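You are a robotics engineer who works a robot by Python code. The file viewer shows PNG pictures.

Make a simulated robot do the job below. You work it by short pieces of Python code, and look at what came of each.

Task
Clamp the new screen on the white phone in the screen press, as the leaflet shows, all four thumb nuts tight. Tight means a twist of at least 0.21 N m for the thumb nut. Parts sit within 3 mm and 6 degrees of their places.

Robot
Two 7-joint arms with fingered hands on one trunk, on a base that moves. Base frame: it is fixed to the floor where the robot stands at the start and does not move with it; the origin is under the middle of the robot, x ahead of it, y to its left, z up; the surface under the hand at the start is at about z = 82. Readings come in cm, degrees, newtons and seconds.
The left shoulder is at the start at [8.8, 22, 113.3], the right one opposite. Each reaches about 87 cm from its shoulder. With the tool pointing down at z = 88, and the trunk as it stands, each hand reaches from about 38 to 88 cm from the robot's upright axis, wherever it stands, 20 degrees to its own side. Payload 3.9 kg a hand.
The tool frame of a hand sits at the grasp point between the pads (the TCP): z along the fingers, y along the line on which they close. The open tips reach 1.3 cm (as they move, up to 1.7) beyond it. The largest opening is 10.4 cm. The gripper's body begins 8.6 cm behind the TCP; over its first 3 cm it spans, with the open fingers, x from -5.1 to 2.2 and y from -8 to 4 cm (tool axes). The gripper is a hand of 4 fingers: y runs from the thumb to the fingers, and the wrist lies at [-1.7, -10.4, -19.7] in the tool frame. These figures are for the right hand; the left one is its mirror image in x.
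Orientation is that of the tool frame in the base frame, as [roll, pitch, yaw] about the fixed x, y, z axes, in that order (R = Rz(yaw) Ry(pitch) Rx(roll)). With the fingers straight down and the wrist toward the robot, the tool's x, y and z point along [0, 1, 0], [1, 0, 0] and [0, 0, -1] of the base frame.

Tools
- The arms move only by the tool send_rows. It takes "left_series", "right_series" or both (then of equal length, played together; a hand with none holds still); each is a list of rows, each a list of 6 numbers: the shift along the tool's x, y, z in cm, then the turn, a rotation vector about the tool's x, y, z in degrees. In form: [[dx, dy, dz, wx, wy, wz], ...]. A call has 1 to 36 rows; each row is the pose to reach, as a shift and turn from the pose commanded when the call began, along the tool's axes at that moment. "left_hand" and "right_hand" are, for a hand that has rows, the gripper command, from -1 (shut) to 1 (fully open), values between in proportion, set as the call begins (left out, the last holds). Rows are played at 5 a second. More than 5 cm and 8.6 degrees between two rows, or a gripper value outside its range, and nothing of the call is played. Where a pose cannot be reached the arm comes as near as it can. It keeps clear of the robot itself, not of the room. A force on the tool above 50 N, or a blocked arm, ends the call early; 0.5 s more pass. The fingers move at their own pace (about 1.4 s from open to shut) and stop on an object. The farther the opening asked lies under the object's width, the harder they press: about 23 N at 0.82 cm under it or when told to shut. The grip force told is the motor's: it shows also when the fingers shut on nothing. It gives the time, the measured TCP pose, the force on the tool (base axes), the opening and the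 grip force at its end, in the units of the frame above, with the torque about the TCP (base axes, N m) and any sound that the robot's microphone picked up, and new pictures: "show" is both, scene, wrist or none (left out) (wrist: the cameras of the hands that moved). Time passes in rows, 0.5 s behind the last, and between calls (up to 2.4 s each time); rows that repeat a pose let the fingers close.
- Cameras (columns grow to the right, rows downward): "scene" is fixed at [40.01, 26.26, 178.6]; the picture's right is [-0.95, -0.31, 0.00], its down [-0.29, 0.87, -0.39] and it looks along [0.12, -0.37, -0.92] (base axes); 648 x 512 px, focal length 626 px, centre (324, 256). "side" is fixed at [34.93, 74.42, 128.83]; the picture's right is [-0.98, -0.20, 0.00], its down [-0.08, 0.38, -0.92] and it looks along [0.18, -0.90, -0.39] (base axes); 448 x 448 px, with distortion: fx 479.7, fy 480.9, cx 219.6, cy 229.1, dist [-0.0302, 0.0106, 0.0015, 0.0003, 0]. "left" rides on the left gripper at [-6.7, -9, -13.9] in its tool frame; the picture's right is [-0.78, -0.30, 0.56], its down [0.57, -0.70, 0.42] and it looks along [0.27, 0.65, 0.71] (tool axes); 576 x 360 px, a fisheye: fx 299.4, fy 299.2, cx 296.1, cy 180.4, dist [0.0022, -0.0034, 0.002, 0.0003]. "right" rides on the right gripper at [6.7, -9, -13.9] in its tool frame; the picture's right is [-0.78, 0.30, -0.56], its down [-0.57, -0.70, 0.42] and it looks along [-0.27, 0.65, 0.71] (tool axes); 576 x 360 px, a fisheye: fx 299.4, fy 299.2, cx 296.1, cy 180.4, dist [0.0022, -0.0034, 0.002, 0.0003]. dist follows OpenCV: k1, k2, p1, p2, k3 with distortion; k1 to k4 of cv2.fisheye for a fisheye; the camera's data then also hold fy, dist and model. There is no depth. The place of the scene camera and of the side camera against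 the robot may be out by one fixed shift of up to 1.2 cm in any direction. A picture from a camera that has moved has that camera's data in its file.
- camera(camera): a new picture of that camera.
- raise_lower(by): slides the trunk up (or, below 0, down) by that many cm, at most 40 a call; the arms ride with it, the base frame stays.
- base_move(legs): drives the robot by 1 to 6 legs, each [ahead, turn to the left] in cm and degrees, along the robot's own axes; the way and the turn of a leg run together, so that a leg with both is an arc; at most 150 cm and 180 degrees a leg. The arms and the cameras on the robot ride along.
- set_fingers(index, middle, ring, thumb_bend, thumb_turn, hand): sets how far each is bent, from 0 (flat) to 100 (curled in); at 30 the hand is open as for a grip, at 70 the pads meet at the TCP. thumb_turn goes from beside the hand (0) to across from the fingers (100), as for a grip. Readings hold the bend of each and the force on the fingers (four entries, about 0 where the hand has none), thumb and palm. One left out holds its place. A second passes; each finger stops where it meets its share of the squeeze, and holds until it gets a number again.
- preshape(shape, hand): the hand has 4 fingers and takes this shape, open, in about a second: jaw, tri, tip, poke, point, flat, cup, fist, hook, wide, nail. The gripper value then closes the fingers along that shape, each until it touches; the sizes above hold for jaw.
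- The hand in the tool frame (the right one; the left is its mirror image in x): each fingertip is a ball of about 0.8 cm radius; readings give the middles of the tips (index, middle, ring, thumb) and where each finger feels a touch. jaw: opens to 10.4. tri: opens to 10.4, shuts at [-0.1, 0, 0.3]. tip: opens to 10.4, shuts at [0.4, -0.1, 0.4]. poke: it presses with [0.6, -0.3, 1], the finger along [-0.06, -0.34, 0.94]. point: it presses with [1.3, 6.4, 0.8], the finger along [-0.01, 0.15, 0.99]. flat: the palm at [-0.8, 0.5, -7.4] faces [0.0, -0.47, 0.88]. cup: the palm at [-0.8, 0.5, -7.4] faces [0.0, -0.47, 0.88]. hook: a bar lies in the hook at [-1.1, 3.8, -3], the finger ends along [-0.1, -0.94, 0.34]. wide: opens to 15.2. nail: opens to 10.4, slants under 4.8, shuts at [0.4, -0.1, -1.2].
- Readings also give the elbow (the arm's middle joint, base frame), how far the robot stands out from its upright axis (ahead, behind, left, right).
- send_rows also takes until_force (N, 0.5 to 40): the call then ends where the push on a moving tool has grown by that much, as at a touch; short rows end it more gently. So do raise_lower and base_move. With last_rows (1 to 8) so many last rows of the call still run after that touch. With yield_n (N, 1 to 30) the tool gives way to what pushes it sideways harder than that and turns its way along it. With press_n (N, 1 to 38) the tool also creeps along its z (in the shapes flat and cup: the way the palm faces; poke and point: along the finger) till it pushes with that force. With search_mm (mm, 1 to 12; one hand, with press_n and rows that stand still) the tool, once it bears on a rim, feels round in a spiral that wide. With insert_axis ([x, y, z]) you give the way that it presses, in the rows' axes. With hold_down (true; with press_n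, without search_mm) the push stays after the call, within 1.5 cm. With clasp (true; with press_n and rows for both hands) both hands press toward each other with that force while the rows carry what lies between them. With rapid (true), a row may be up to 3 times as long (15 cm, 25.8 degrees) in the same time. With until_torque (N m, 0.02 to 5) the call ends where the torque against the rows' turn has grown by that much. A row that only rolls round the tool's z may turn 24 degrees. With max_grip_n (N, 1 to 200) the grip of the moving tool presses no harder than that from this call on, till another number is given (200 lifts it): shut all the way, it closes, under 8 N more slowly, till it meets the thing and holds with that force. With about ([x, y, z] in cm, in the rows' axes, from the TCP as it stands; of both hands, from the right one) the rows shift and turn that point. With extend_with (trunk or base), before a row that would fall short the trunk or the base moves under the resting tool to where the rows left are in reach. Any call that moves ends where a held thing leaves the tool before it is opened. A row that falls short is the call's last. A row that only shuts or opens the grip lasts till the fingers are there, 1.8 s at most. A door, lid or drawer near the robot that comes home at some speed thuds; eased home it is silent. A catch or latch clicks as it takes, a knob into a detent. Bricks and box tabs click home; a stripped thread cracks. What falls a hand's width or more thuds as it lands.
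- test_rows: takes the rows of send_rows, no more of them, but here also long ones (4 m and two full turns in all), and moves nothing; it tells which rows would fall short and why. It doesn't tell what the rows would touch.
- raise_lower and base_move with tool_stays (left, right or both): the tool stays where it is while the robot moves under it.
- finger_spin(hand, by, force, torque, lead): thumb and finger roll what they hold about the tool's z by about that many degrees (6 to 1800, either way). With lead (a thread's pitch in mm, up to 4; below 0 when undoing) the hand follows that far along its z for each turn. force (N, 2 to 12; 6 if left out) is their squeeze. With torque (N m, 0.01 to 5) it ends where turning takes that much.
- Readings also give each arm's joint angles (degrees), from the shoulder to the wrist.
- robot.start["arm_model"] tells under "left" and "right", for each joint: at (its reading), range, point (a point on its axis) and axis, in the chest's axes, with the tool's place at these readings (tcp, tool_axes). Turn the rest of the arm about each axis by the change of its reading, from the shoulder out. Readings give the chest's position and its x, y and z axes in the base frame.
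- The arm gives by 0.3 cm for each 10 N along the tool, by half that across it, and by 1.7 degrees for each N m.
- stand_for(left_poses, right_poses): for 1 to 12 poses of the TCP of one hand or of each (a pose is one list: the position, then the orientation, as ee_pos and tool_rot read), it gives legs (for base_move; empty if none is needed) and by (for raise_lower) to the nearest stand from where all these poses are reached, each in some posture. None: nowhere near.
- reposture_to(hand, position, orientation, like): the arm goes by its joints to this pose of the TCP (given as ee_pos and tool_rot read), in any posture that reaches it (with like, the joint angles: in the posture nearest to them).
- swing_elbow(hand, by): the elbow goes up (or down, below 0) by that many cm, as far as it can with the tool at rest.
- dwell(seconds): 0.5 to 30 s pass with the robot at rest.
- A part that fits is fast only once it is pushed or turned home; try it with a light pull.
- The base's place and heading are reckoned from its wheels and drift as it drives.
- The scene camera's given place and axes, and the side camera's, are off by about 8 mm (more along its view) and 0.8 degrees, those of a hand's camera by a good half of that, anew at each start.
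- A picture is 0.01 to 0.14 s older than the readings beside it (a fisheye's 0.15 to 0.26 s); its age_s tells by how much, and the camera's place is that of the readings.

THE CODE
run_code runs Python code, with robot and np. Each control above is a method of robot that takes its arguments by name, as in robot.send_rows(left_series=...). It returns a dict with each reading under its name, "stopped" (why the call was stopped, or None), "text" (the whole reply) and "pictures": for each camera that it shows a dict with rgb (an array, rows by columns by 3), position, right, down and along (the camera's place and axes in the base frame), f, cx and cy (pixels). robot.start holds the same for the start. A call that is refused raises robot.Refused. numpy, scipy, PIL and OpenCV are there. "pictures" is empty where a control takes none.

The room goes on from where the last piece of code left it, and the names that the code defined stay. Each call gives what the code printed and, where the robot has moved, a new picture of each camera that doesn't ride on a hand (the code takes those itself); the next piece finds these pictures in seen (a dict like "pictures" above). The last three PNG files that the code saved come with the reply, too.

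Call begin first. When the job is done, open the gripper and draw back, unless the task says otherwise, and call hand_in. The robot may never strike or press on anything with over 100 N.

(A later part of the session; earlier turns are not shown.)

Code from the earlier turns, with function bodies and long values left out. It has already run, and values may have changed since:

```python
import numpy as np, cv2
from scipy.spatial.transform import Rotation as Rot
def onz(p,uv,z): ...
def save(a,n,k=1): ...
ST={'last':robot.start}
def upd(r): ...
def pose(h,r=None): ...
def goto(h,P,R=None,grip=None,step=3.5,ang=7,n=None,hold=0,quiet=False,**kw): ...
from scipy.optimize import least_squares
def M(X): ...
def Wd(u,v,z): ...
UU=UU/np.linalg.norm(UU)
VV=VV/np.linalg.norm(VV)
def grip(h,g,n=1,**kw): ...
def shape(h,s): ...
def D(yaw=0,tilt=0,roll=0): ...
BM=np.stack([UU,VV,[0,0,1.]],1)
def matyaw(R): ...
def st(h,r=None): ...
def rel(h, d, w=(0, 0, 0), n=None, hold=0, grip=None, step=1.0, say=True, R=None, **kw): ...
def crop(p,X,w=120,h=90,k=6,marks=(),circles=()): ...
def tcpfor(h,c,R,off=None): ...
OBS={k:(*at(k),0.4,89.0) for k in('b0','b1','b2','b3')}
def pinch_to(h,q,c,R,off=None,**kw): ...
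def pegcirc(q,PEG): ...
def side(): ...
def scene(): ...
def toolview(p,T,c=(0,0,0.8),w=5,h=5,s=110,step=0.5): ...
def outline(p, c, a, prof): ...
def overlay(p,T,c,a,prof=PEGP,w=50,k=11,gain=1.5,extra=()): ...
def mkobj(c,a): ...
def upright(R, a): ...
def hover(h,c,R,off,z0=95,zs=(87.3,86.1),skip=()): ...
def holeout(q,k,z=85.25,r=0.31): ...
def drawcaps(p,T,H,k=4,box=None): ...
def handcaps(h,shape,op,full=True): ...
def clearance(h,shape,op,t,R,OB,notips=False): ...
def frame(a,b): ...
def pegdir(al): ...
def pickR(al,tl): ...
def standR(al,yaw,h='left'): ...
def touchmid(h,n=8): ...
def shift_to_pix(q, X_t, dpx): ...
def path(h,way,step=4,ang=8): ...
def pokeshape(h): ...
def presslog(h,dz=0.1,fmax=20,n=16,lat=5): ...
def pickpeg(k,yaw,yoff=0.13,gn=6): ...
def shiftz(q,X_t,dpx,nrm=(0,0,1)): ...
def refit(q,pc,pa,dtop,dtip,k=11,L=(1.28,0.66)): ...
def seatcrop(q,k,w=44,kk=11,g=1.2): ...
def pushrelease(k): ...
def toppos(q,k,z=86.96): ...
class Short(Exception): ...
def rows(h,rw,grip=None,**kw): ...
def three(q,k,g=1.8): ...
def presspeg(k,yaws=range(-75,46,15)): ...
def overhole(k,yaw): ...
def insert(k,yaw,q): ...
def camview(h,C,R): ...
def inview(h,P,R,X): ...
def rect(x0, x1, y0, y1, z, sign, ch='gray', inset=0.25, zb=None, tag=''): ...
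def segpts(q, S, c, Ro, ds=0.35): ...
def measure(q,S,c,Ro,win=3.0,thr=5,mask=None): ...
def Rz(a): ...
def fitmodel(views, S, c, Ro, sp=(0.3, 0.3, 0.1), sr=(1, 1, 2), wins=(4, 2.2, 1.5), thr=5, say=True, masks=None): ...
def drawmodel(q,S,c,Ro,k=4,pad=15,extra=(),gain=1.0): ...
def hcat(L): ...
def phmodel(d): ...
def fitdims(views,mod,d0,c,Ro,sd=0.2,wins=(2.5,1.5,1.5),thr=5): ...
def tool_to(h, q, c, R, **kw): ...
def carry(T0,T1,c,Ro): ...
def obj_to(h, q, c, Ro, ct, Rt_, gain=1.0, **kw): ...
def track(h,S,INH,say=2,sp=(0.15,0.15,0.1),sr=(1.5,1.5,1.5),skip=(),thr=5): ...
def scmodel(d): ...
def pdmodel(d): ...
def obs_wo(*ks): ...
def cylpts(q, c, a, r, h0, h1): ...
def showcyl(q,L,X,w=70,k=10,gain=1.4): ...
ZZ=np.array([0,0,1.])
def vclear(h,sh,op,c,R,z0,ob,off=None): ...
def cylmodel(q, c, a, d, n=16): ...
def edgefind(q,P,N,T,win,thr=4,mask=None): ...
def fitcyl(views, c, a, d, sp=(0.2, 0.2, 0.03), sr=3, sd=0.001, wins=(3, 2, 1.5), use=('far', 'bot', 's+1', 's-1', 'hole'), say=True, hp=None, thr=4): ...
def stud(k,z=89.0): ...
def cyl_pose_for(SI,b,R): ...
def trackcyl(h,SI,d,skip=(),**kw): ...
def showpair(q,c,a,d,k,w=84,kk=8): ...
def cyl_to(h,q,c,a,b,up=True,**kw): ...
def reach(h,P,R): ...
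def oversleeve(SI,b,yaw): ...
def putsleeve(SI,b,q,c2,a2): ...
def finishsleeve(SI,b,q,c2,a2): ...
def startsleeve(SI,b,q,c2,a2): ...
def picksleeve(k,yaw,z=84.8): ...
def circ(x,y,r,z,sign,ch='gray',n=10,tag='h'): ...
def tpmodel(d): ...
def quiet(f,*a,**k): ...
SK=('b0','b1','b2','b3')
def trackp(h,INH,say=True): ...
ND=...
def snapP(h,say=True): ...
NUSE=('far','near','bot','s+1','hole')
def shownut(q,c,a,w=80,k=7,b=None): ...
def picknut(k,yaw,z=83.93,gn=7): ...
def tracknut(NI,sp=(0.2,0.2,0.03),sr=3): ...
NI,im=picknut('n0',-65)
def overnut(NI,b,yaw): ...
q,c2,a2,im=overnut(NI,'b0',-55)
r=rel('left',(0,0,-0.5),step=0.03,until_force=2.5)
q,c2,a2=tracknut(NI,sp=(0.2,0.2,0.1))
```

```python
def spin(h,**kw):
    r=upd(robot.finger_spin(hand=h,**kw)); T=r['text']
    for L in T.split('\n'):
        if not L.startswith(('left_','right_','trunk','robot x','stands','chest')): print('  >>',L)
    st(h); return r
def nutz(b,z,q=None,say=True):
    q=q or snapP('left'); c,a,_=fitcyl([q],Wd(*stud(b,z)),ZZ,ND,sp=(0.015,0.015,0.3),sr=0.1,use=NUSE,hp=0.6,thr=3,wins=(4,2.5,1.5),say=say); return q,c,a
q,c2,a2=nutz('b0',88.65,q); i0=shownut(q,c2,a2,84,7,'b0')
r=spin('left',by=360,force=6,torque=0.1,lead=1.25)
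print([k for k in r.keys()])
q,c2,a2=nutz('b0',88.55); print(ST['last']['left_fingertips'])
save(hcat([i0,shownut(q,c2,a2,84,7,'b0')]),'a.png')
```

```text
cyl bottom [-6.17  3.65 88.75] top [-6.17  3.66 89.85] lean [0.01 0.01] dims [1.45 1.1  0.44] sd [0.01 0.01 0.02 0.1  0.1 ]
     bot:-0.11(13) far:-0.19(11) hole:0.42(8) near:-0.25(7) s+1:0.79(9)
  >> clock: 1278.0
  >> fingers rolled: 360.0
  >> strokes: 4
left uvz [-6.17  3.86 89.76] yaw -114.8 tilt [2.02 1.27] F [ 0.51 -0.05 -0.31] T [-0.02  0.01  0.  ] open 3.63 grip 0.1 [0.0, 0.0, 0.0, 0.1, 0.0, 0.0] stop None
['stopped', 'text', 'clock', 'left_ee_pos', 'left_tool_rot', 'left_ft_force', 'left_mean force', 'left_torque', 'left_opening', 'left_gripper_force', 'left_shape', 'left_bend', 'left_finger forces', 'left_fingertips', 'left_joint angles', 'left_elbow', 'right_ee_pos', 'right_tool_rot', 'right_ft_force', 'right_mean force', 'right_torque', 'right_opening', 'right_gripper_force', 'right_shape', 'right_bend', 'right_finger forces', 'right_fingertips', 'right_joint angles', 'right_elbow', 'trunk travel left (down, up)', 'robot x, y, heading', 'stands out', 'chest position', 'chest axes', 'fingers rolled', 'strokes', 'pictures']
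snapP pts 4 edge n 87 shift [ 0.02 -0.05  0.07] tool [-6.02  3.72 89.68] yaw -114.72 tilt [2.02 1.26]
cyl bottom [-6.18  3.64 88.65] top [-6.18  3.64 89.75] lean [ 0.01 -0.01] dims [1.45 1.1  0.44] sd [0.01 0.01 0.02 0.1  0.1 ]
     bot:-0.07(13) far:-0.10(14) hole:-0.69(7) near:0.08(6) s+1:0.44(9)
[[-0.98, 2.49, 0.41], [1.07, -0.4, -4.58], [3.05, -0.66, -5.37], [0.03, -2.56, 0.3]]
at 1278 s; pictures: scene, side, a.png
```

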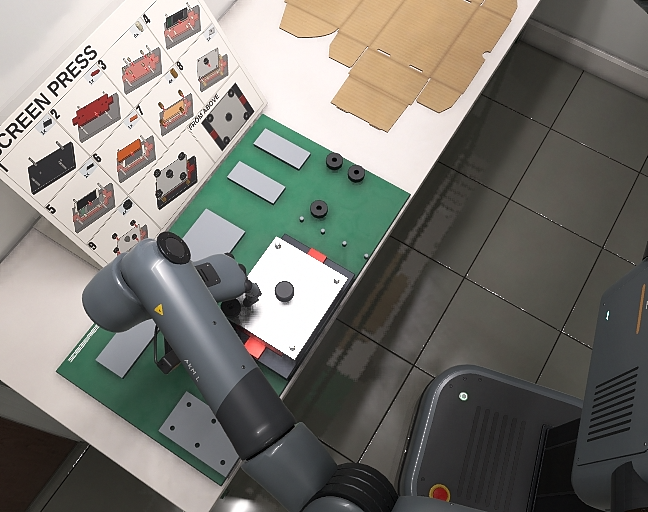

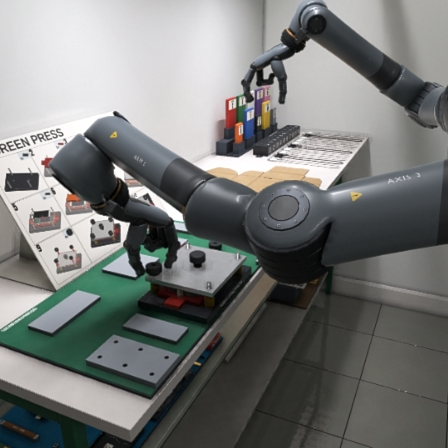

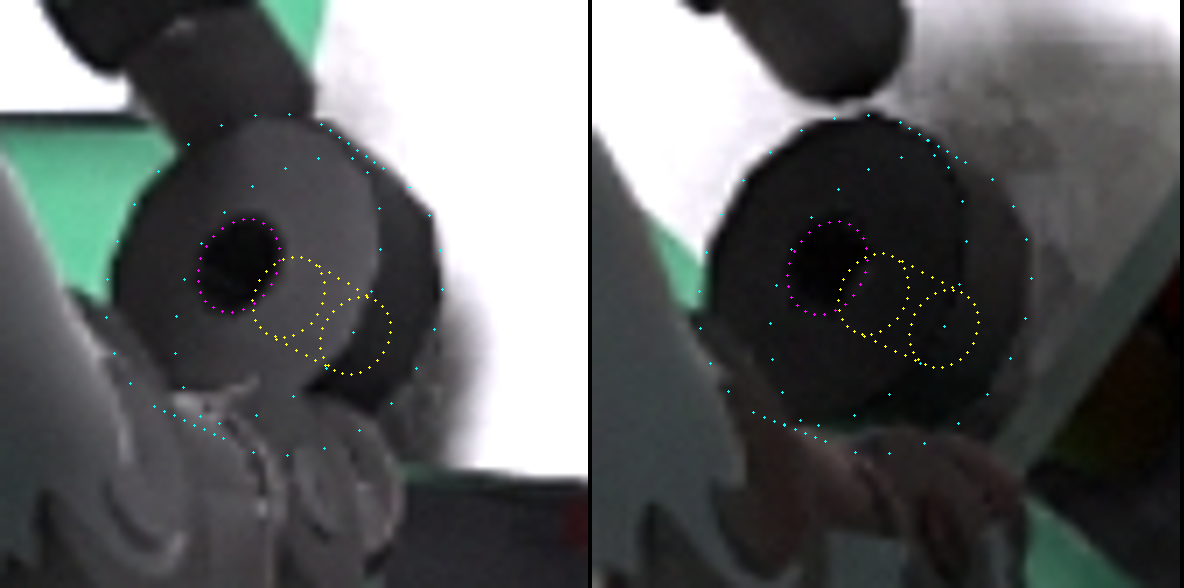

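```python
def arc_to(h,q,c,yaw,off,tilt=-2,ang=7,**kw):
    # swing the (open) hand round the upright axis through c to this yaw; the point off of the tool ends at c
    t,R=q['T']; y0=matyaw(R); dy=(yaw-y0+180)%360-180; n=int(max(2,np.ceil(abs(dy)/ang))); p0=t+R@off; p1=Wd(*c); rw=[]
    E=Rot.from_matrix(D(y0,tilt).T@R).as_rotvec()
    for i in range(1,n+1):
        f=i/n; Ri=D(y0+dy*f,tilt)@Rot.from_rotvec(E*(1-f)).as_matrix(); Pi=p0+(p1-p0)*f-Ri@off
        rw.append([float(x) for x in np.r_[R.T@(Pi-t),Rot.from_matrix(R.T@Ri).as_rotvec(degrees=True)]])
    tt=robot.test_rows(**{h+'_series':rw})['text']
    if 'every row' not in tt: raise Short(tt[:400])
    r=rows(h,rw,**kw); return r
NOFF2=np.array([-0.41,-0.06,0.36])
def centre_on(b,zb,yaw,q=None,tol=0.07):
    # open pinch round the nut on stud b (head bottom about zb); returns the picture and the measured head bottom
    q=q or snapP('left',say=False)
    for it in range(4):
        q,c,a=nutz(b,zb,q,say=False); zb=M(c)[2]; tgt=stud(b,zb+0.68)
        e=q['T'][1].T@(Wd(*tgt)-q['T'][0])-NOFF2; print('  head bottom %.2f'%zb,'off',e,'yaw %.1f'%matyaw(q['T'][1]))
        if it>0 and np.abs(e[:2]).max()<tol and abs(e[2])<0.12 or it==3: break
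        arc_to('left',q,tgt,yaw,NOFF2,until_force=4); q=snapP('left',say=False)
    return q,zb
grip('left',-0.2,2); q,zb=centre_on('b0',88.65,0)
r=spin('left',by=1500,force=6,torque=0.08,lead=1.25)
q,c2,a2=nutz('b0',88.3)
save(shownut(q,c2,a2,84,7,'b0'),'a.png')
```

```text
head bottom 88.65 off [ 0.28 -0.07 -0.02] yaw -114.7
  head bottom 88.65 off [-0.02 -0.1   0.05] yaw 0.1
  head bottom 88.64 off [-0.05  0.02 -0.07] yaw 0.1
  >> clock: 1354.5
  >> fingers rolled: 780.0
  >> strokes: 9
left uvz [-6.34  3.75 89.55] yaw -120.5 tilt [1.09 1.45] F [-0.07 -0.05 -0.33] T [-0.01  0.02  0.01] open 2.87 grip 0.0 [0.0, 0.0, 0.0, 0.0, 0.0, 0.0] stop None
snapP pts 3 edge n 83 shift [ 0.03 -0.06  0.05] tool [-6.11  3.48 89.58] yaw -120.49 tilt [1.13 1.44]
cyl bottom [-6.19  3.63 88.39] top [-6.19  3.63 89.49] lean [ 0.   -0.01] dims [1.45 1.1  0.44] sd [0.01 0.01 0.02 0.1  0.1 ]
     bot:-0.35(14) far:0.02(13) hole:-0.45(8) near:1.01(5) s+1:0.95(9)
at 1355 s; pictures: scene, side, a.png
```

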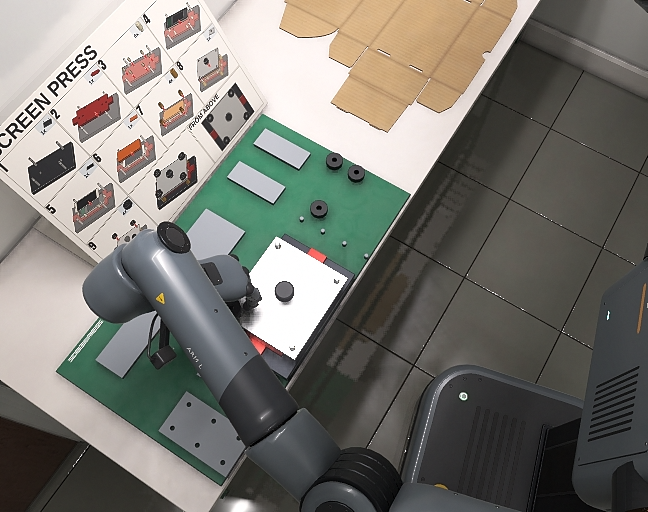

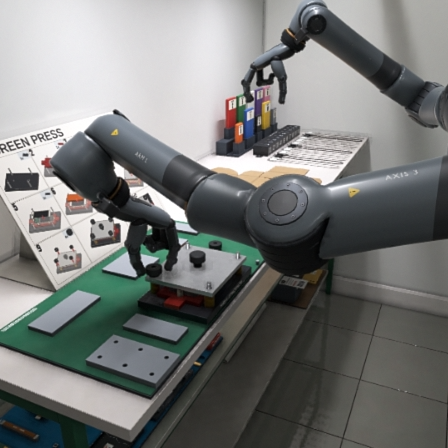

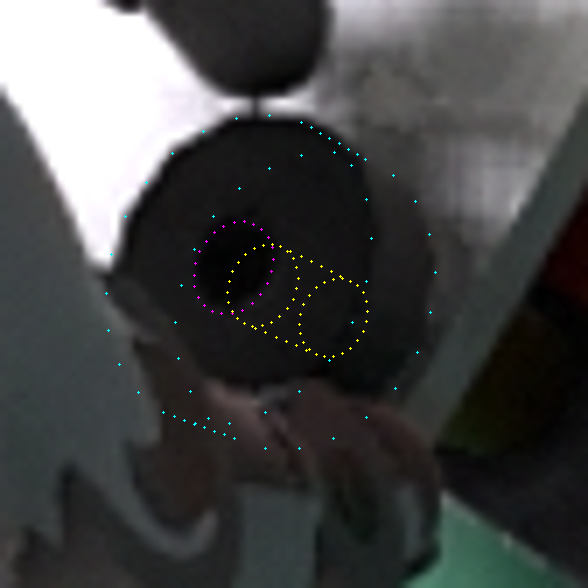

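```python
grip('left',-0.2,2); q,zb=centre_on('b0',88.39,-10)
r=spin('left',by=720,force=6,torque=0.08,lead=1.25); print(r['stopped'])
q,c2,a2=nutz('b0',88.3)
save(shownut(q,c2,a2,84,7,'b0'),'a.png'); save(crop(side(),Wd(*stud('b0',88.5)),50,40,16),'b.png')
```

```text
head bottom 88.38 off [ 0.51 -0.09  0.17] yaw -120.5
  head bottom 88.39 off [-0.06 -0.13  0.09] yaw -9.7
  head bottom 88.38 off [ 0.01  0.05 -0.02] yaw -10.3
  >> clock: 1436.6
  >> fingers rolled: 471.0
  >> strokes: 8
left uvz [-7.24  3.93 89.43] yaw -119.8 tilt [1.35 1.76] F [-0.41 -0.03  0.12] T [ 0.03 -0.01  0.01] open 5.51 grip 0.0 [0.0, 0.0, 0.1, 0.1, 0.1, 0.0] stop None
None
snapP pts 6 edge n 84 shift [ 0.03 -0.06  0.05] tool [-7.19  3.82 89.36] yaw -119.80 tilt [1.3  1.77]
cyl bottom [-6.19  3.62 88.3 ] top [-6.19  3.62 89.39] lean [0.01 0.  ] dims [1.45 1.1  0.44] sd [0.01 0.01 0.02 0.1  0.1 ]
     bot:0.11(13) far:-0.09(13) hole:-0.46(8) near:0.35(7) s+1:0.63(9)
at 1437 s; pictures: scene, side, a.png, b.png
```

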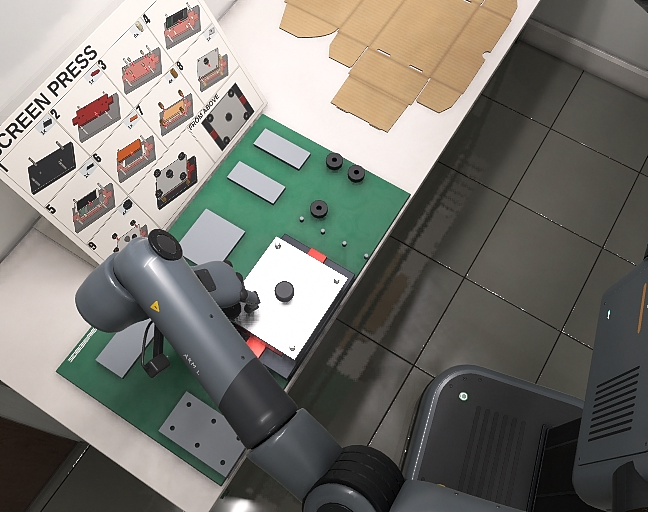

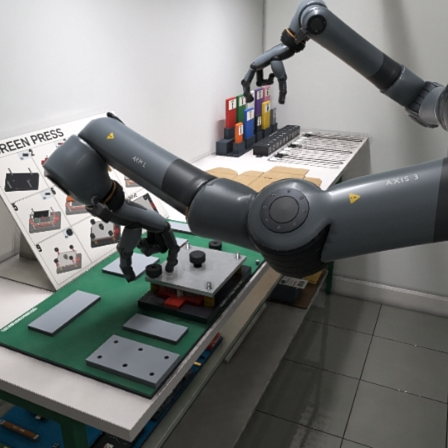

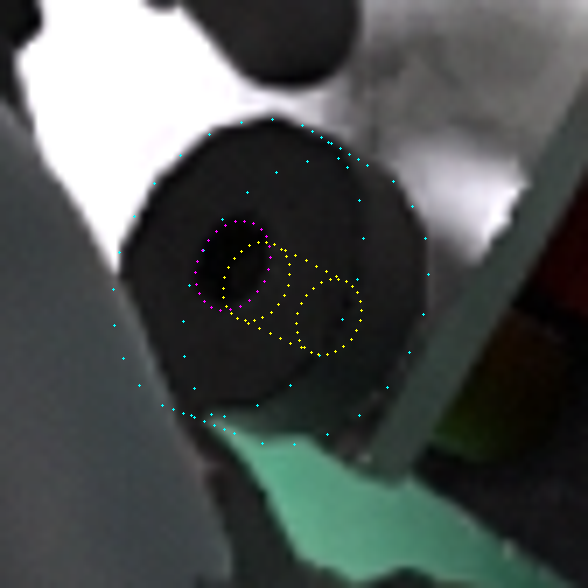

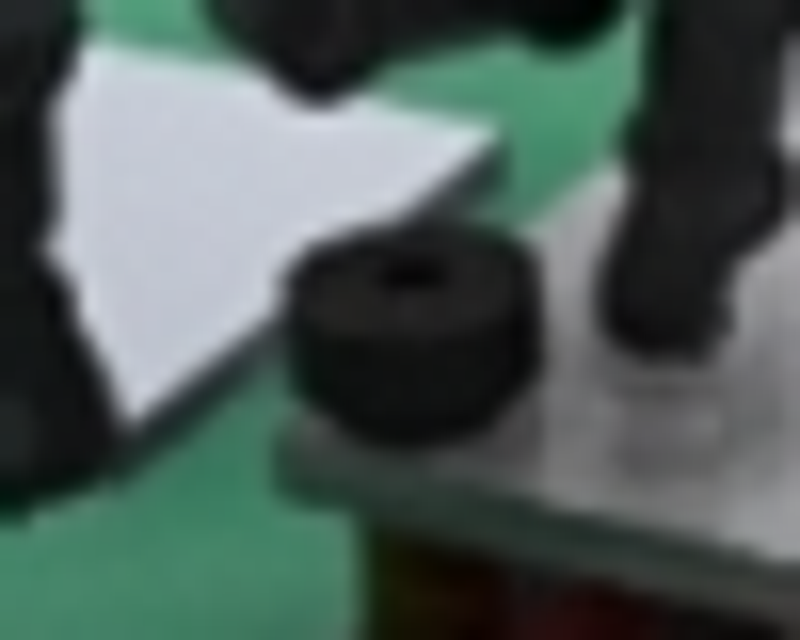

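```python
OBS['nut_b0']=(OBS['b0'][0],OBS['b0'][1],1.47,89.4)
TOFF=np.array([0.07,-0.03,0.38])
for k in SK:
    print(k,' '.join('%d:%.1f'%(y,clearance('left','tri',4.2,tcpfor('left',stud(k,88.95),D(y,-1),TOFF),D(y,-1),obs_wo(k,'nut_'+k,'plate','phone','sl_'+k))[0]) for y in range(-120,46,15)))
arc_to('left',q,stud('b0',88.98),-110,NOFF2,until_force=4)
rel('left',(0,0,3.5),step=0.7,say=False)
q=snapP('left'); arc_to('left',q,stud('b0',92.5),0,TOFF,tilt=-1)
shape('left','tri'); grip('left',-0.18,2)
def centre_on(b,zb,yaw,off,tilt,q=None,tol=0.07,dz=0.65):
    q=q or snapP('left',say=False)
    for it in range(4):
        q,c,a=nutz(b,zb,q,say=False); zb=M(c)[2]; tgt=stud(b,zb+dz)
        e=q['T'][1].T@(Wd(*tgt)-q['T'][0])-off; print('  head bottom %.2f'%zb,'off',e,'yaw %.1f'%matyaw(q['T'][1]))
        if (np.abs(e[:2]).max()<tol and abs(e[2])<0.12 and abs(matyaw(q['T'][1])-yaw)<3) or it==3: break
        if e[2]>1: r=pinch_to('left',q,tgt,D(yaw,tilt),off,step=0.3,until_force=3,say=False)
        else: r=arc_to('left',q,tgt,yaw,off,tilt=tilt,until_force=4)
        assert not r['stopped'],r['stopped']; q=snapP('left',say=False)
    return q,zb
q,zb=centre_on('b0',88.3,0,TOFF,-1)
save(shownut(q,Wd(*stud('b0',zb)),ZZ,110,6,'b0'),'a.png')
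```

```text
b0 -120:1.6 -105:1.6 -90:1.7 -75:1.9 -60:2.4 -45:2.9 -30:2.6 -15:2.3 0:2.3 15:2.0 30:1.7 45:1.6
b1 -120:2.9 -105:2.4 -90:2.0 -75:1.7 -60:1.6 -45:1.6 -30:1.8 -15:2.1 0:2.3 15:2.4 30:2.7 45:2.9
b2 -120:2.3 -105:1.9 -90:1.6 -75:1.4 -60:1.2 -45:1.6 -30:1.6 -15:1.7 0:2.0 15:2.3 30:2.3 45:2.5
b3 -120:1.6 -105:1.7 -90:2.0 -75:2.5 -60:2.9 -45:2.5 -30:2.2 -15:2.3 0:2.0 15:1.7 30:1.2 45:1.3
snapP pts 3 edge n 115 shift [ 0.   -0.05  0.05] tool [-6.01  4.06 92.89] yaw -110.01 tilt [ 1.63 -0.43]
  head bottom 88.28 off [-0.07 -0.2   3.53] yaw 0.1
  head bottom 88.27 off [ 0.02  0.   -0.02] yaw 0.0
at 1450 s; pictures: scene, side, a.png
```

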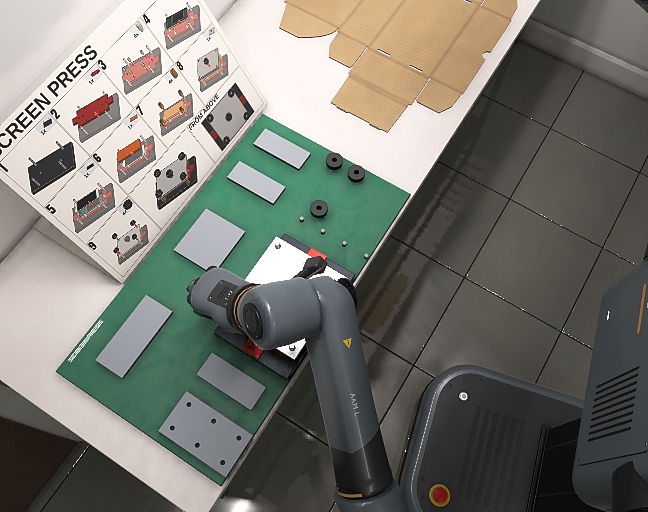

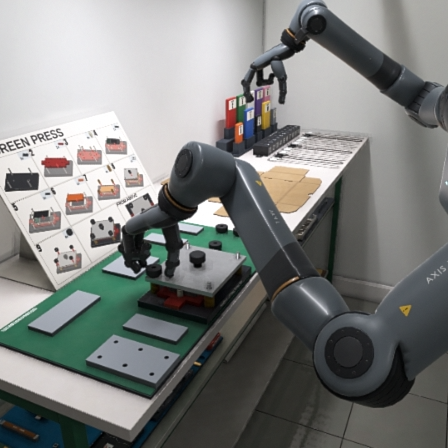

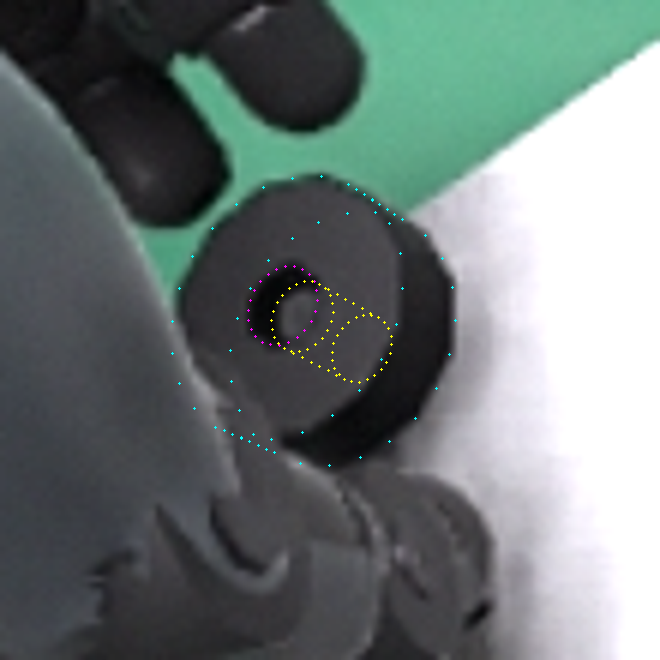

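```python
def axtorque(h,b,r=None):
    r=r or ST['last']; t=np.array(r[h+'_ee_pos']); F=np.array(r[h+'_ft_force']); T=np.array(r[h+'_torque'])
    return T[2]+np.cross((t-Wd(*stud(b)))/100,F)[2],BM.T@F
def meantorque(h,b,n=4):
    L=[axtorque(h,b,upd(robot.dwell(seconds=0.5))) for i in range(n)]; T=np.array([l[0] for l in L]); return T.mean(),T.std(),np.mean([l[1] for l in L],0)
def nutphase(q,c):
    th=np.arange(0,360,3.0); a=np.radians(th)[:,None]; N=np.cos(a)*UU+np.sin(a)*VV; T=np.cross(ZZ,N); top=c+ZZ*ND[1]
    f=np.asarray(q['position'])-c; f[2]=0; f/=np.linalg.norm(f); out=[]
    A=[];Y=[]
    for hgt,sel in((ND[1],np.abs(N@f)>0.15),(0,N@f>0.2)):
        P=c+ZZ*hgt+ND[0]*N; U,nn,ok=edgefind(q,P,N,T,1.8,3); ok&=sel
        if ok.sum()<5: continue
        X=onz(q,U[ok],P[0,2])-c; rr=np.hypot(X@UU,X@VV); ph=np.arctan2(X@VV,X@UU); z=np.zeros_like(ph); o=z+1
        blk=[o,np.cos(ph),np.sin(ph),z,z,z] if hgt>0 else [z,z,z,o,np.cos(ph),np.sin(ph)]
        A.append(np.stack([np.cos(12*ph),np.sin(12*ph)]+blk,1)); Y.append(rr-ND[0])
    A=np.vstack(A); Y=np.concatenate(Y); s=least_squares(lambda x:np.r_[A@x-Y,x[2:]*0.05],np.zeros(8),loss='cauchy',f_scale=0.015).x
    return np.degrees(np.arctan2(s[1],s[0]))/12%30,np.hypot(s[0],s[1])
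def twist(h,b,ang,n=None,off=None,pitch=0.125,hold=0,**kw):
    # clockwise seen from above, about the upright axis through the tool point off
    t,R=pose(h); off=TOFF if off is None else off; p=t+R@off; n=n or int(np.ceil(abs(ang)/7)); rw=[]
    for i in range(1,n+1):
        a=ang*i/n; Ri=Rz(-a)@R; Pi=p-ZZ*pitch*a/360-Ri@off
        rw.append([float(x) for x in np.r_[R.T@(Pi-t),Rot.from_matrix(R.T@Ri).as_rotvec(degrees=True)]])
    return rows(h,rw+[rw[-1]]*hold,**kw)
print('phase',nutphase(q,Wd(*stud('b0',zb))),'free torque',meantorque('left','b0'))
grip('left',-1,6,max_grip_n=16); st('left'); print(meantorque('left','b0'))
for i in range(14):
    twist('left','b0',3,n=1); T,s,F=meantorque('left','b0',2); q=snapP('left',say=False); q,c,a=nutz('b0',zb,q,say=False)
    print('yaw %.1f'%matyaw(pose('left')[1]),'T %.3f'%T,'F',F,'phase %.1f %.3f'%nutphase(q,c),'z %.2f'%M(c)[2],ST['last']['left_finger forces'])
    if T>0.12 or np.linalg.norm(F)>8: break
save(shownut(q,c,ZZ,110,6,'b0'),'a.png')
```

```text
phase (np.float64(20.58917368753402), np.float64(0.018003141700953115)) free torque (np.float64(0.014921573578397348), np.float64(0.00903858978491597), array([ 0.33,  0.11, -0.13]))
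left uvz [-6.23  3.68 89.33] yaw -0.0 tilt [0.1 1. ] F [0.43 1.48 0.34] T [ 0.01  0.   -0.01] open 1.86 grip 15.9 [8.8, 8.5, 0.0, 0.1, 14.0, 0.0] stop None
(np.float64(-0.029261622668904405), np.float64(0.004283406235614843), array([1.1, 3.3, 0.1]))
yaw -2.6 T 0.058 F [0.99 2.91 0.35] phase 19.4 0.016 z 88.28 [8.3, 8.3, 0.0, 0.1, 14.8, 0.1]
yaw -5.6 T 0.144 F [0.6  2.   0.05] phase 18.6 0.016 z 88.29 [7.4, 7.6, 0.1, 0.0, 14.7, 0.1]
at 1461 s; pictures: scene, side, a.png
```

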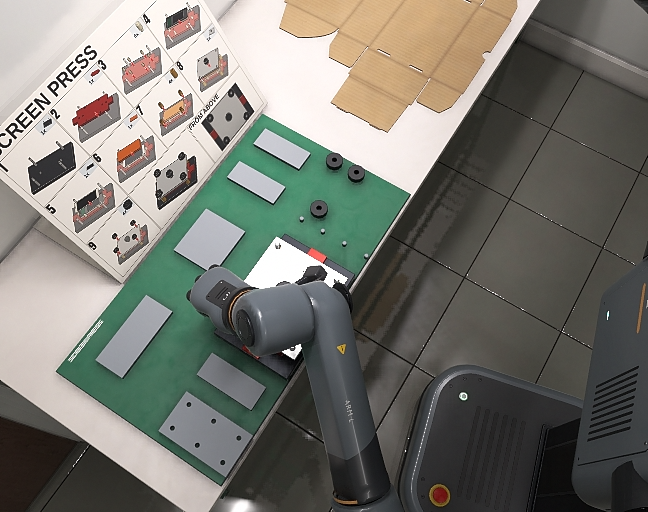

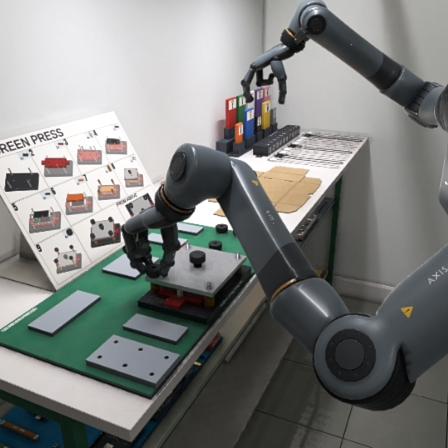

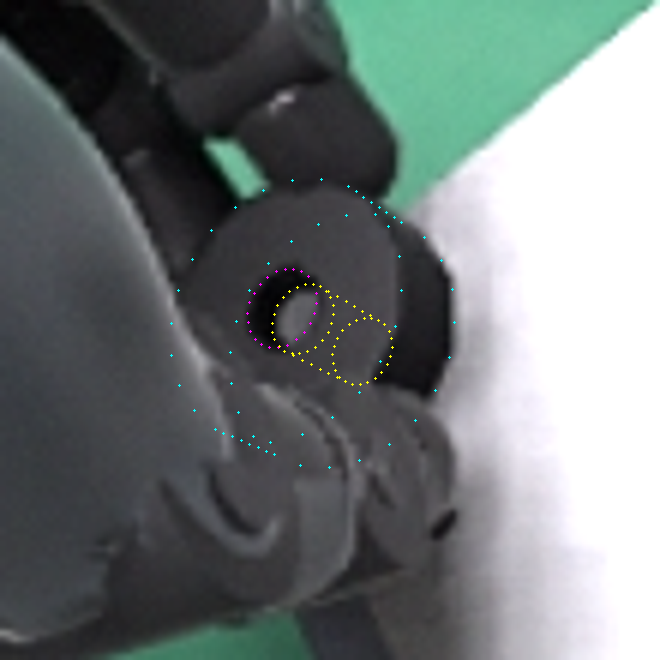

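```python
twist('left','b0',-3,n=1); grip('left',-0.18,3); rel('left',(0,0,5),step=0.8,until_force=4)
shape('left','tip'); NOFF=np.array([-0.42,-0.08,0.36])
NI,im=picknut('n1',10); save(im,'a.png')
q,c2,a2,im=overnut(NI,'b3',0); save(im,'b.png')
```

```text
left uvz [-6.03  3.75 94.22] yaw -3.0 tilt [0.25 0.99] F [-0.02  0.92  0.6 ] T [-0.02  0.03  0.03] open 4.37 grip 0.0 [0.0, 0.0, 0.0, 0.0, 0.0, 0.0] stop None
clear (1.81, 'pin1', [0.0, -2.9, 0.3])
snapP pts 0 edge n 23 shift [-0.03 -0.02  0.01] tool [16.58  2.86 86.44] yaw 10.08 tilt [-0.24  2.23]
cyl bottom [16.88  2.86 83.31] top [16.88  2.86 84.41] lean [ 0. -0.] dims [1.46 1.1  0.44] sd [0.01 0.01 0.01 0.05 0.05]
     bot:-0.02(14) far:0.32(16) hole:0.23(8) near:0.14(7) s+1:0.20(9)
snapP pts 0 edge n 14 shift [0. 0. 0.] tool [16.59  2.86 84.34] yaw 10.00 tilt [-0.13  2.2 ]
cyl bottom [16.88  2.9  83.31] top [16.88  2.9  84.41] lean [-0. -0.] dims [1.45 1.1  0.44] sd [0.01 0.01 0.01 0.05 0.05]
     bot:0.01(15) far:0.01(13) hole:0.10(8) near:0.07(8) s+1:0.67(8)
off [0.13 0.06 0.05]
snapP pts 0 edge n 16 shift [-0.03  0.    0.02] tool [16.29  2.81 84.24] yaw 10.04 tilt [-0.67  1.87]
cyl bottom [16.83  2.78 83.31] top [16.83  2.78 84.41] lean [-0.  0.] dims [1.45 1.1  0.44] sd [0.01 0.01 0.01 0.05 0.05]
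     bot:-0.21(14) far:-0.15(16) hole:0.10(8) near:-0.18(8) s+1:0.40(9)
off [-0.11 -0.06 -0.06]
snapP pts 0 edge n 15 shift [0. 0. 0.] tool [16.58  2.94 84.34] yaw 10.05 tilt [-0.69  1.87]
cyl bottom [17.01  2.87 83.31] top [17.01  2.87 84.4 ] lean [0. 0.] dims [1.45 1.1  0.44] sd [0.01 0.01 0.01 0.05 0.05]
     bot:-0.35(15) far:-0.46(14) hole:0.14(8) near:-0.20(8) s+1:0.18(9)
off [ 0.01 -0.08  0.04]
left uvz [16.56  2.82 84.26] yaw 10.1 tilt [-0.74  1.9 ] F [-0.04 -0.02  0.24] T [ 0.   -0.01 -0.02] open 2.55 grip 6.6 [5.9, 0.0, 0.0, 0.1, 5.9, 0.0] stop None
[[-0.71, 1.91, 0.42], [1.06, -0.33, -5.7], [3.01, -0.54, -6.36], [0.05, -2.04, 0.24]]
snapP pts 0 edge n 16 shift [-0.07  0.    0.06] tool [16.47  2.78 84.3 ] yaw 10.05 tilt [-0.67  1.91]
cyl bottom [16.82  2.84 83.31] top [16.82  2.84 84.41] lean [0.04 0.03] dims [1.45 1.1  0.44] sd [0.01 0.02 0.02 0.72 0.73]
     bot:-0.12(12) far:-0.31(13) hole:0.12(8) near:-0.19(7) s+1:0.47(8)
(array([-0.37, -0.04,  0.99]), array([ 0.  ,  0.04, -1.  ]))
snapP pts 0 edge n 22 shift [-0.02  0.    0.01] tool [16.43  2.84 85.83] yaw 10.08 tilt [-0.61  1.87]
cyl bottom [16.78  2.89 84.83] top [16.79  2.91 85.93] lean [0.54 0.7 ] dims [1.45 1.1  0.44] sd [0.02 0.02 0.03 0.95 0.96]
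     bot:-0.10(14) far:-0.34(14) hole:0.09(8) near:-0.10(8) s+1:0.20(9)
   in hand [-0.36 -0.05  0.99] [-0.38  2.54]
snapP pts 4 edge n 103 shift [0.03 0.01 0.01] tool [ 5.97 -7.26 93.62] yaw 0.02 tilt [-0.18  2.47]
cyl bottom [ 6.41 -7.29 92.62] top [ 6.41 -7.29 93.72] lean [-0.11 -0.17] dims [1.45 1.1  0.44] sd [0.01 0.02 0.03 1.01 1.02]
     bot:-0.15(11) far:-0.12(10) hole:0.02(8) near:-0.02(5) s+1:0.13(9)
   in hand [-0.44 -0.07  0.99] [0.28 2.3 ]
left uvz [ 5.73 -7.06 90.92] yaw -0.1 tilt [-0.2  2.4] F [ 0.39  0.51 -1.  ] T [0. 0. 0.] open 2.22 grip 7.2 [6.4, 0.1, 0.0, 0.1, 6.4, 0.0] stop None
snapP pts 4 edge n 91 shift [ 0.03 -0.    0.04] tool [ 5.76 -7.07 90.88] yaw 0.03 tilt [-0.25  2.42]
cyl bottom [ 6.12 -7.07 89.88] top [ 6.13 -7.08 90.98] lean [ 0.35 -0.34] dims [1.45 1.1  0.44] sd [0.01 0.03 0.03 0.98 1.09]
     bot:-0.36(12) far:-0.21(12) hole:0.22(6) near:0.02(5) s+1:0.04(9)
   in hand [-0.37 -0.05  1.  ] [-0.11  2.08]
stud [ 6.21 -7.18 89.  ]
at 1485 s; pictures: scene, side, a.png, b.png
```

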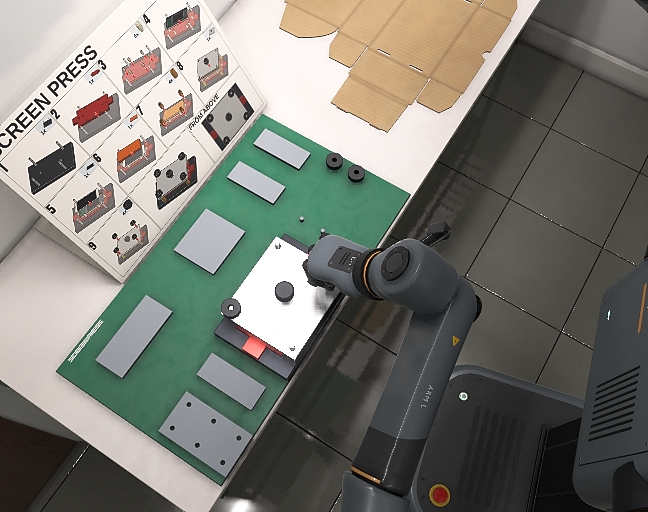

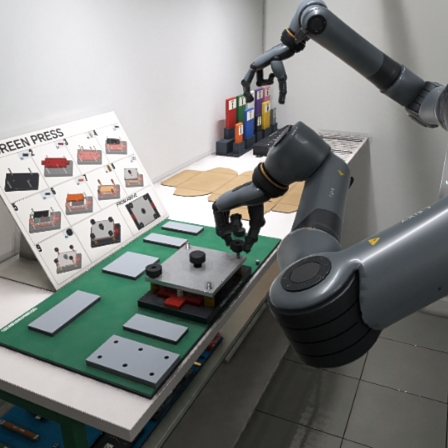

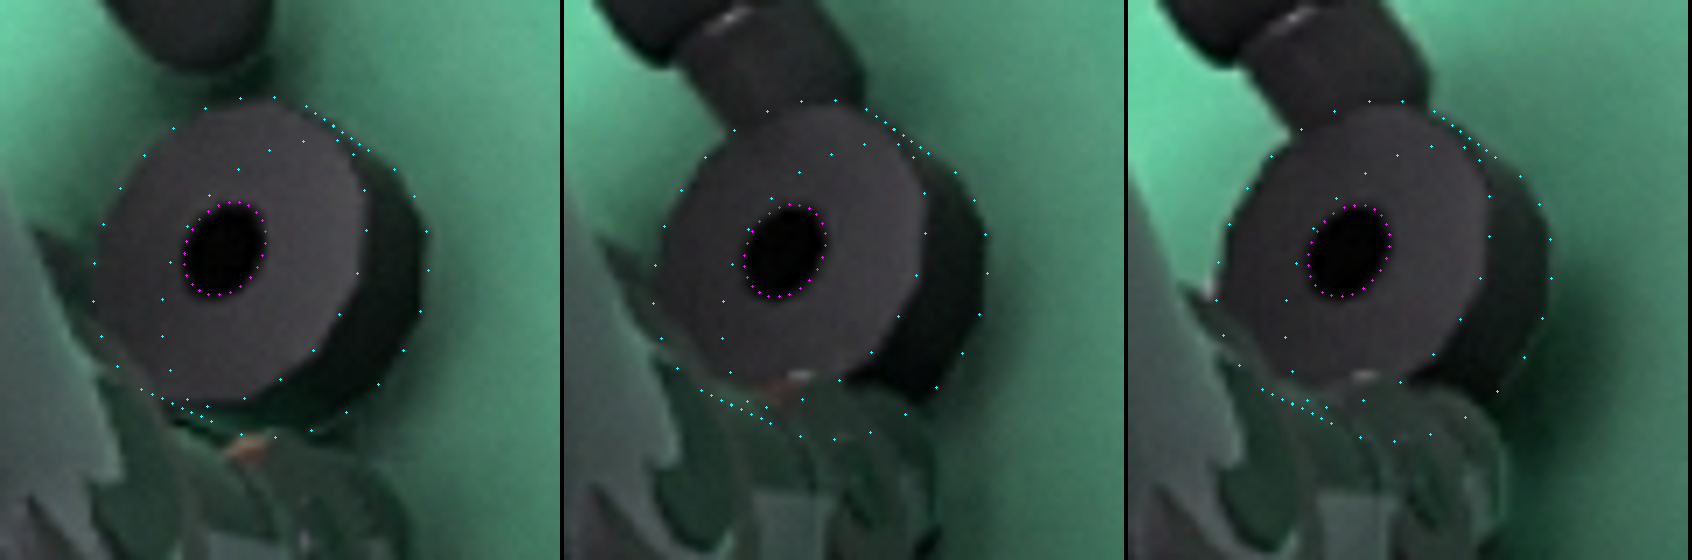

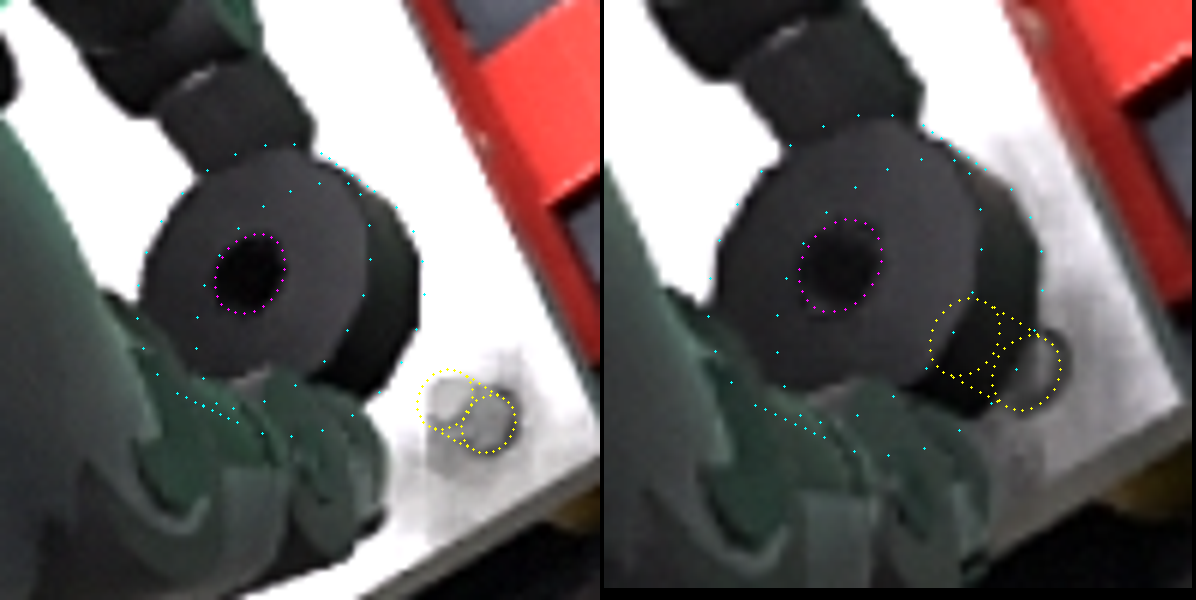

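```python
def putnut(NI,b,q,c2,a2):
    for it in range(3):
        if np.linalg.norm(M(c2)[:2]-stud(b)[:2])<0.07: break
        cyl_to('left',q,c2,a2,stud(b,89.75),up=False,step=0.1,until_force=2.5,say=False); q,c2,a2=tracknut(NI)
    r=cyl_to('left',q,c2,a2,stud(b,88.45),up=False,step=0.04,until_force=3)
    q,c2,a2=tracknut(NI,sp=(0.2,0.2,0.05)); st('left'); q,c,a=nutz(b,M(c2)[2],q)
    return q,c
q,c=putnut(NI,'b3',q,c2,a2); save(shownut(q,c,ZZ,84,7,'b3'),'a.png')
```

```text
snapP pts 4 edge n 88 shift [ 0.04 -0.    0.02] tool [ 5.83 -7.15 90.79] yaw -0.01 tilt [-0.22  2.42]
cyl bottom [ 6.25 -7.19 89.79] top [ 6.26 -7.19 90.89] lean [0.82 0.33] dims [1.45 1.1  0.44] sd [0.01 0.03 0.03 0.97 1.07]
     bot:-0.18(12) far:0.01(11) hole:0.12(8) near:-0.15(5) s+1:0.12(9)
   in hand [-0.42 -0.09  0.99] [-0.59  2.75]
left uvz [ 5.68 -7.09 89.78] yaw -0.1 tilt [-0.2  2.4] F [2.56 1.34 0.2 ] T [ 0.06 -0.02 -0.03] open 2.33 grip 7.0 [7.6, 0.0, 0.0, 0.0, 5.2, 0.1] stop stopped in row 26 (left hand): the force on the tool changed by as much as was asked; the commanded pose now lies on the row's line, as far along as the tool got
snapP pts 4 edge n 64 shift [0.03 0.   0.01] tool [ 5.81 -7.15 89.75] yaw -0.03 tilt [-0.17  2.41]
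cyl bottom [ 6.23 -7.12 88.75] top [ 6.23 -7.12 89.85] lean [-0.42  0.11] dims [1.45 1.1  0.44] sd [0.02 0.03 0.04 0.99 0.96]
     bot:-0.13(14) far:-0.10(11) hole:0.05(8) near:-0.02(6) s+1:0.16(9)
   in hand [-0.43 -0.01  1.  ] [0.59 2.52]
left uvz [ 5.66 -7.09 89.78] yaw -0.1 tilt [-0.2  2.4] F [ 2.02  1.37 -0.19] T [ 0.05 -0.01 -0.01] open 2.33 grip 7.1 [7.5, 0.0, 0.0, 0.0, 5.3, 0.1] stop None
cyl bottom [ 6.23 -7.17 88.79] top [ 6.23 -7.17 89.89] lean [-0.  0.] dims [1.45 1.1  0.44] sd [0.01 0.01 0.02 0.1  0.1 ]
     bot:-0.14(13) far:-0.19(13) hole:0.04(7) near:-0.04(7) s+1:0.49(9)
at 1493 s; pictures: scene, side, a.png
```

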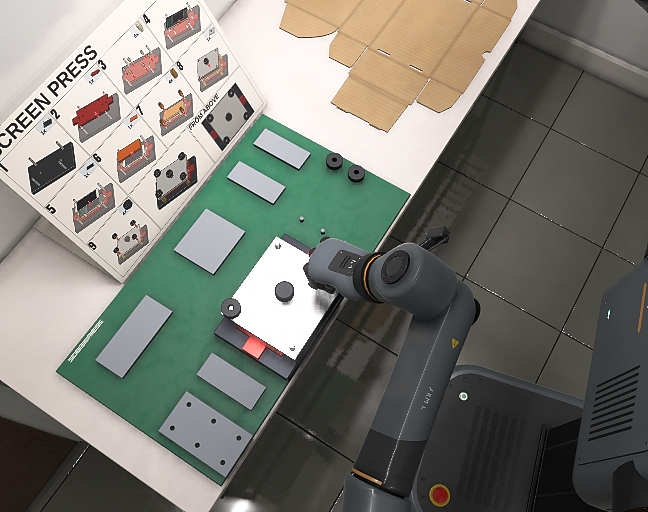

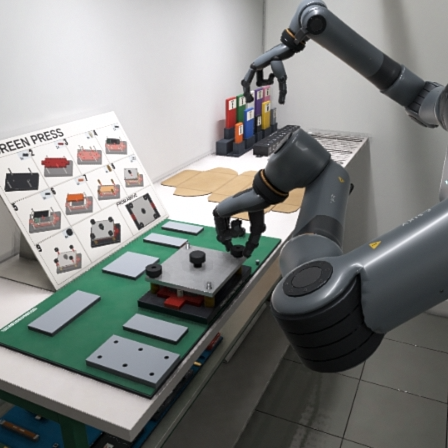

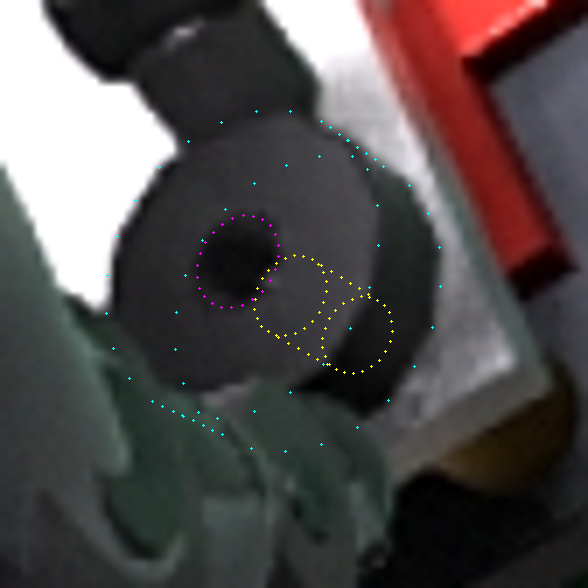

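```python
def rundown(b,zb,y0,ang=105,nmax=6,gripped=True):
    for i in range(nmax):
        if not gripped:
            q,zb=centre_on(b,zb,y0,NOFF2,-2,tol=0.1); grip('left',-1,3,max_grip_n=7)
        ya=matyaw(pose('left')[1]); r=twist('left',b,ang,off=NOFF2,until_torque=0.07); T,s,F=meantorque('left',b,1)
        print('stroke',i,'turned %.0f'%((ya-matyaw(pose('left')[1]))%360),'T %.3f'%T,'F',F,'open',ST['last']['left_opening'],'stop',(r['stopped'] or '')[:70])
        grip('left',-0.22,1); gripped=False
        if r['stopped']: return True,zb
        zb-=0.036
    return False,zb
rel('left',(0.07,0.04,0),n=1,hold=1,say=False); rel('left',(0,0,-0.3),step=0.03,until_force=2)
done,zb=rundown('b3',88.75,5,nmax=5)
q,c,a=nutz('b3',zb); save(shownut(q,c,ZZ,84,7,'b3'),'a.png')
```

```text
left uvz [ 5.68 -7.07 89.75] yaw -0.1 tilt [-0.29  2.5 ] F [-1.45  0.47  0.4 ] T [ 0.04 -0.02 -0.03] open 2.37 grip 7.1 [6.5, 0.0, 0.0, 0.0, 6.4, 0.0] stop stopped in row 6 (left hand): the force on the tool changed by as much as was asked; the commanded pose now lies on the row's line, as far along as the tool got
stroke 0 turned 105 T 0.008 F [-1.75 -0.42  0.4 ] open 2.27 stop 
  head bottom 88.79 off [-0.07 -0.07 -0.1 ] yaw -105.0
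  head bottom 88.74 off [ 0.02  0.06 -0.  ] yaw 4.7
stroke 1 turned 105 T 0.034 F [-1.11  0.76 -0.4 ] open 2.68 stop 
  head bottom 88.83 off [-0.   -0.09 -0.14] yaw -100.3
  head bottom 88.72 off [-0.07  0.11  0.12] yaw 5.2
  head bottom 88.71 off [ 0.   -0.07 -0.  ] yaw 5.2
stroke 2 turned 105 T 0.018 F [0.25 1.09 0.7 ] open 2.66 stop 
  head bottom 88.79 off [-0.16  0.06 -0.09] yaw -99.9
  head bottom 88.67 off [0.02 0.09 0.06] yaw 4.7
stroke 3 turned 104 T 0.024 F [-0.21  1.7  -0.6 ] open 2.26 stop 
  head bottom 88.64 off [ 0.18 -0.13  0.14] yaw -99.9
  head bottom 88.64 off [-0.1  -0.1   0.01] yaw 4.9
  head bottom 88.65 off [ 0.01 -0.04 -0.  ] yaw 4.9
stroke 4 turned 105 T 0.016 F [1.14 0.38 0.3 ] open 2.19 stop 
snapP pts 1 edge n 29 shift [0.03 0.03 0.03] tool [ 6.37 -6.88 89.57] yaw -100.15 tilt [ 2.49 -0.55]
cyl bottom [ 6.21 -7.17 88.58] top [ 6.21 -7.17 89.68] lean [ 0.01 -0.01] dims [1.45 1.1  0.44] sd [0.01 0.01 0.02 0.1  0.1 ]
     bot:-0.48(15) far:-0.17(14) hole:-0.11(6) near:0.04(7) s+1:-0.17(9)
at 1551 s; pictures: scene, side, a.png
```

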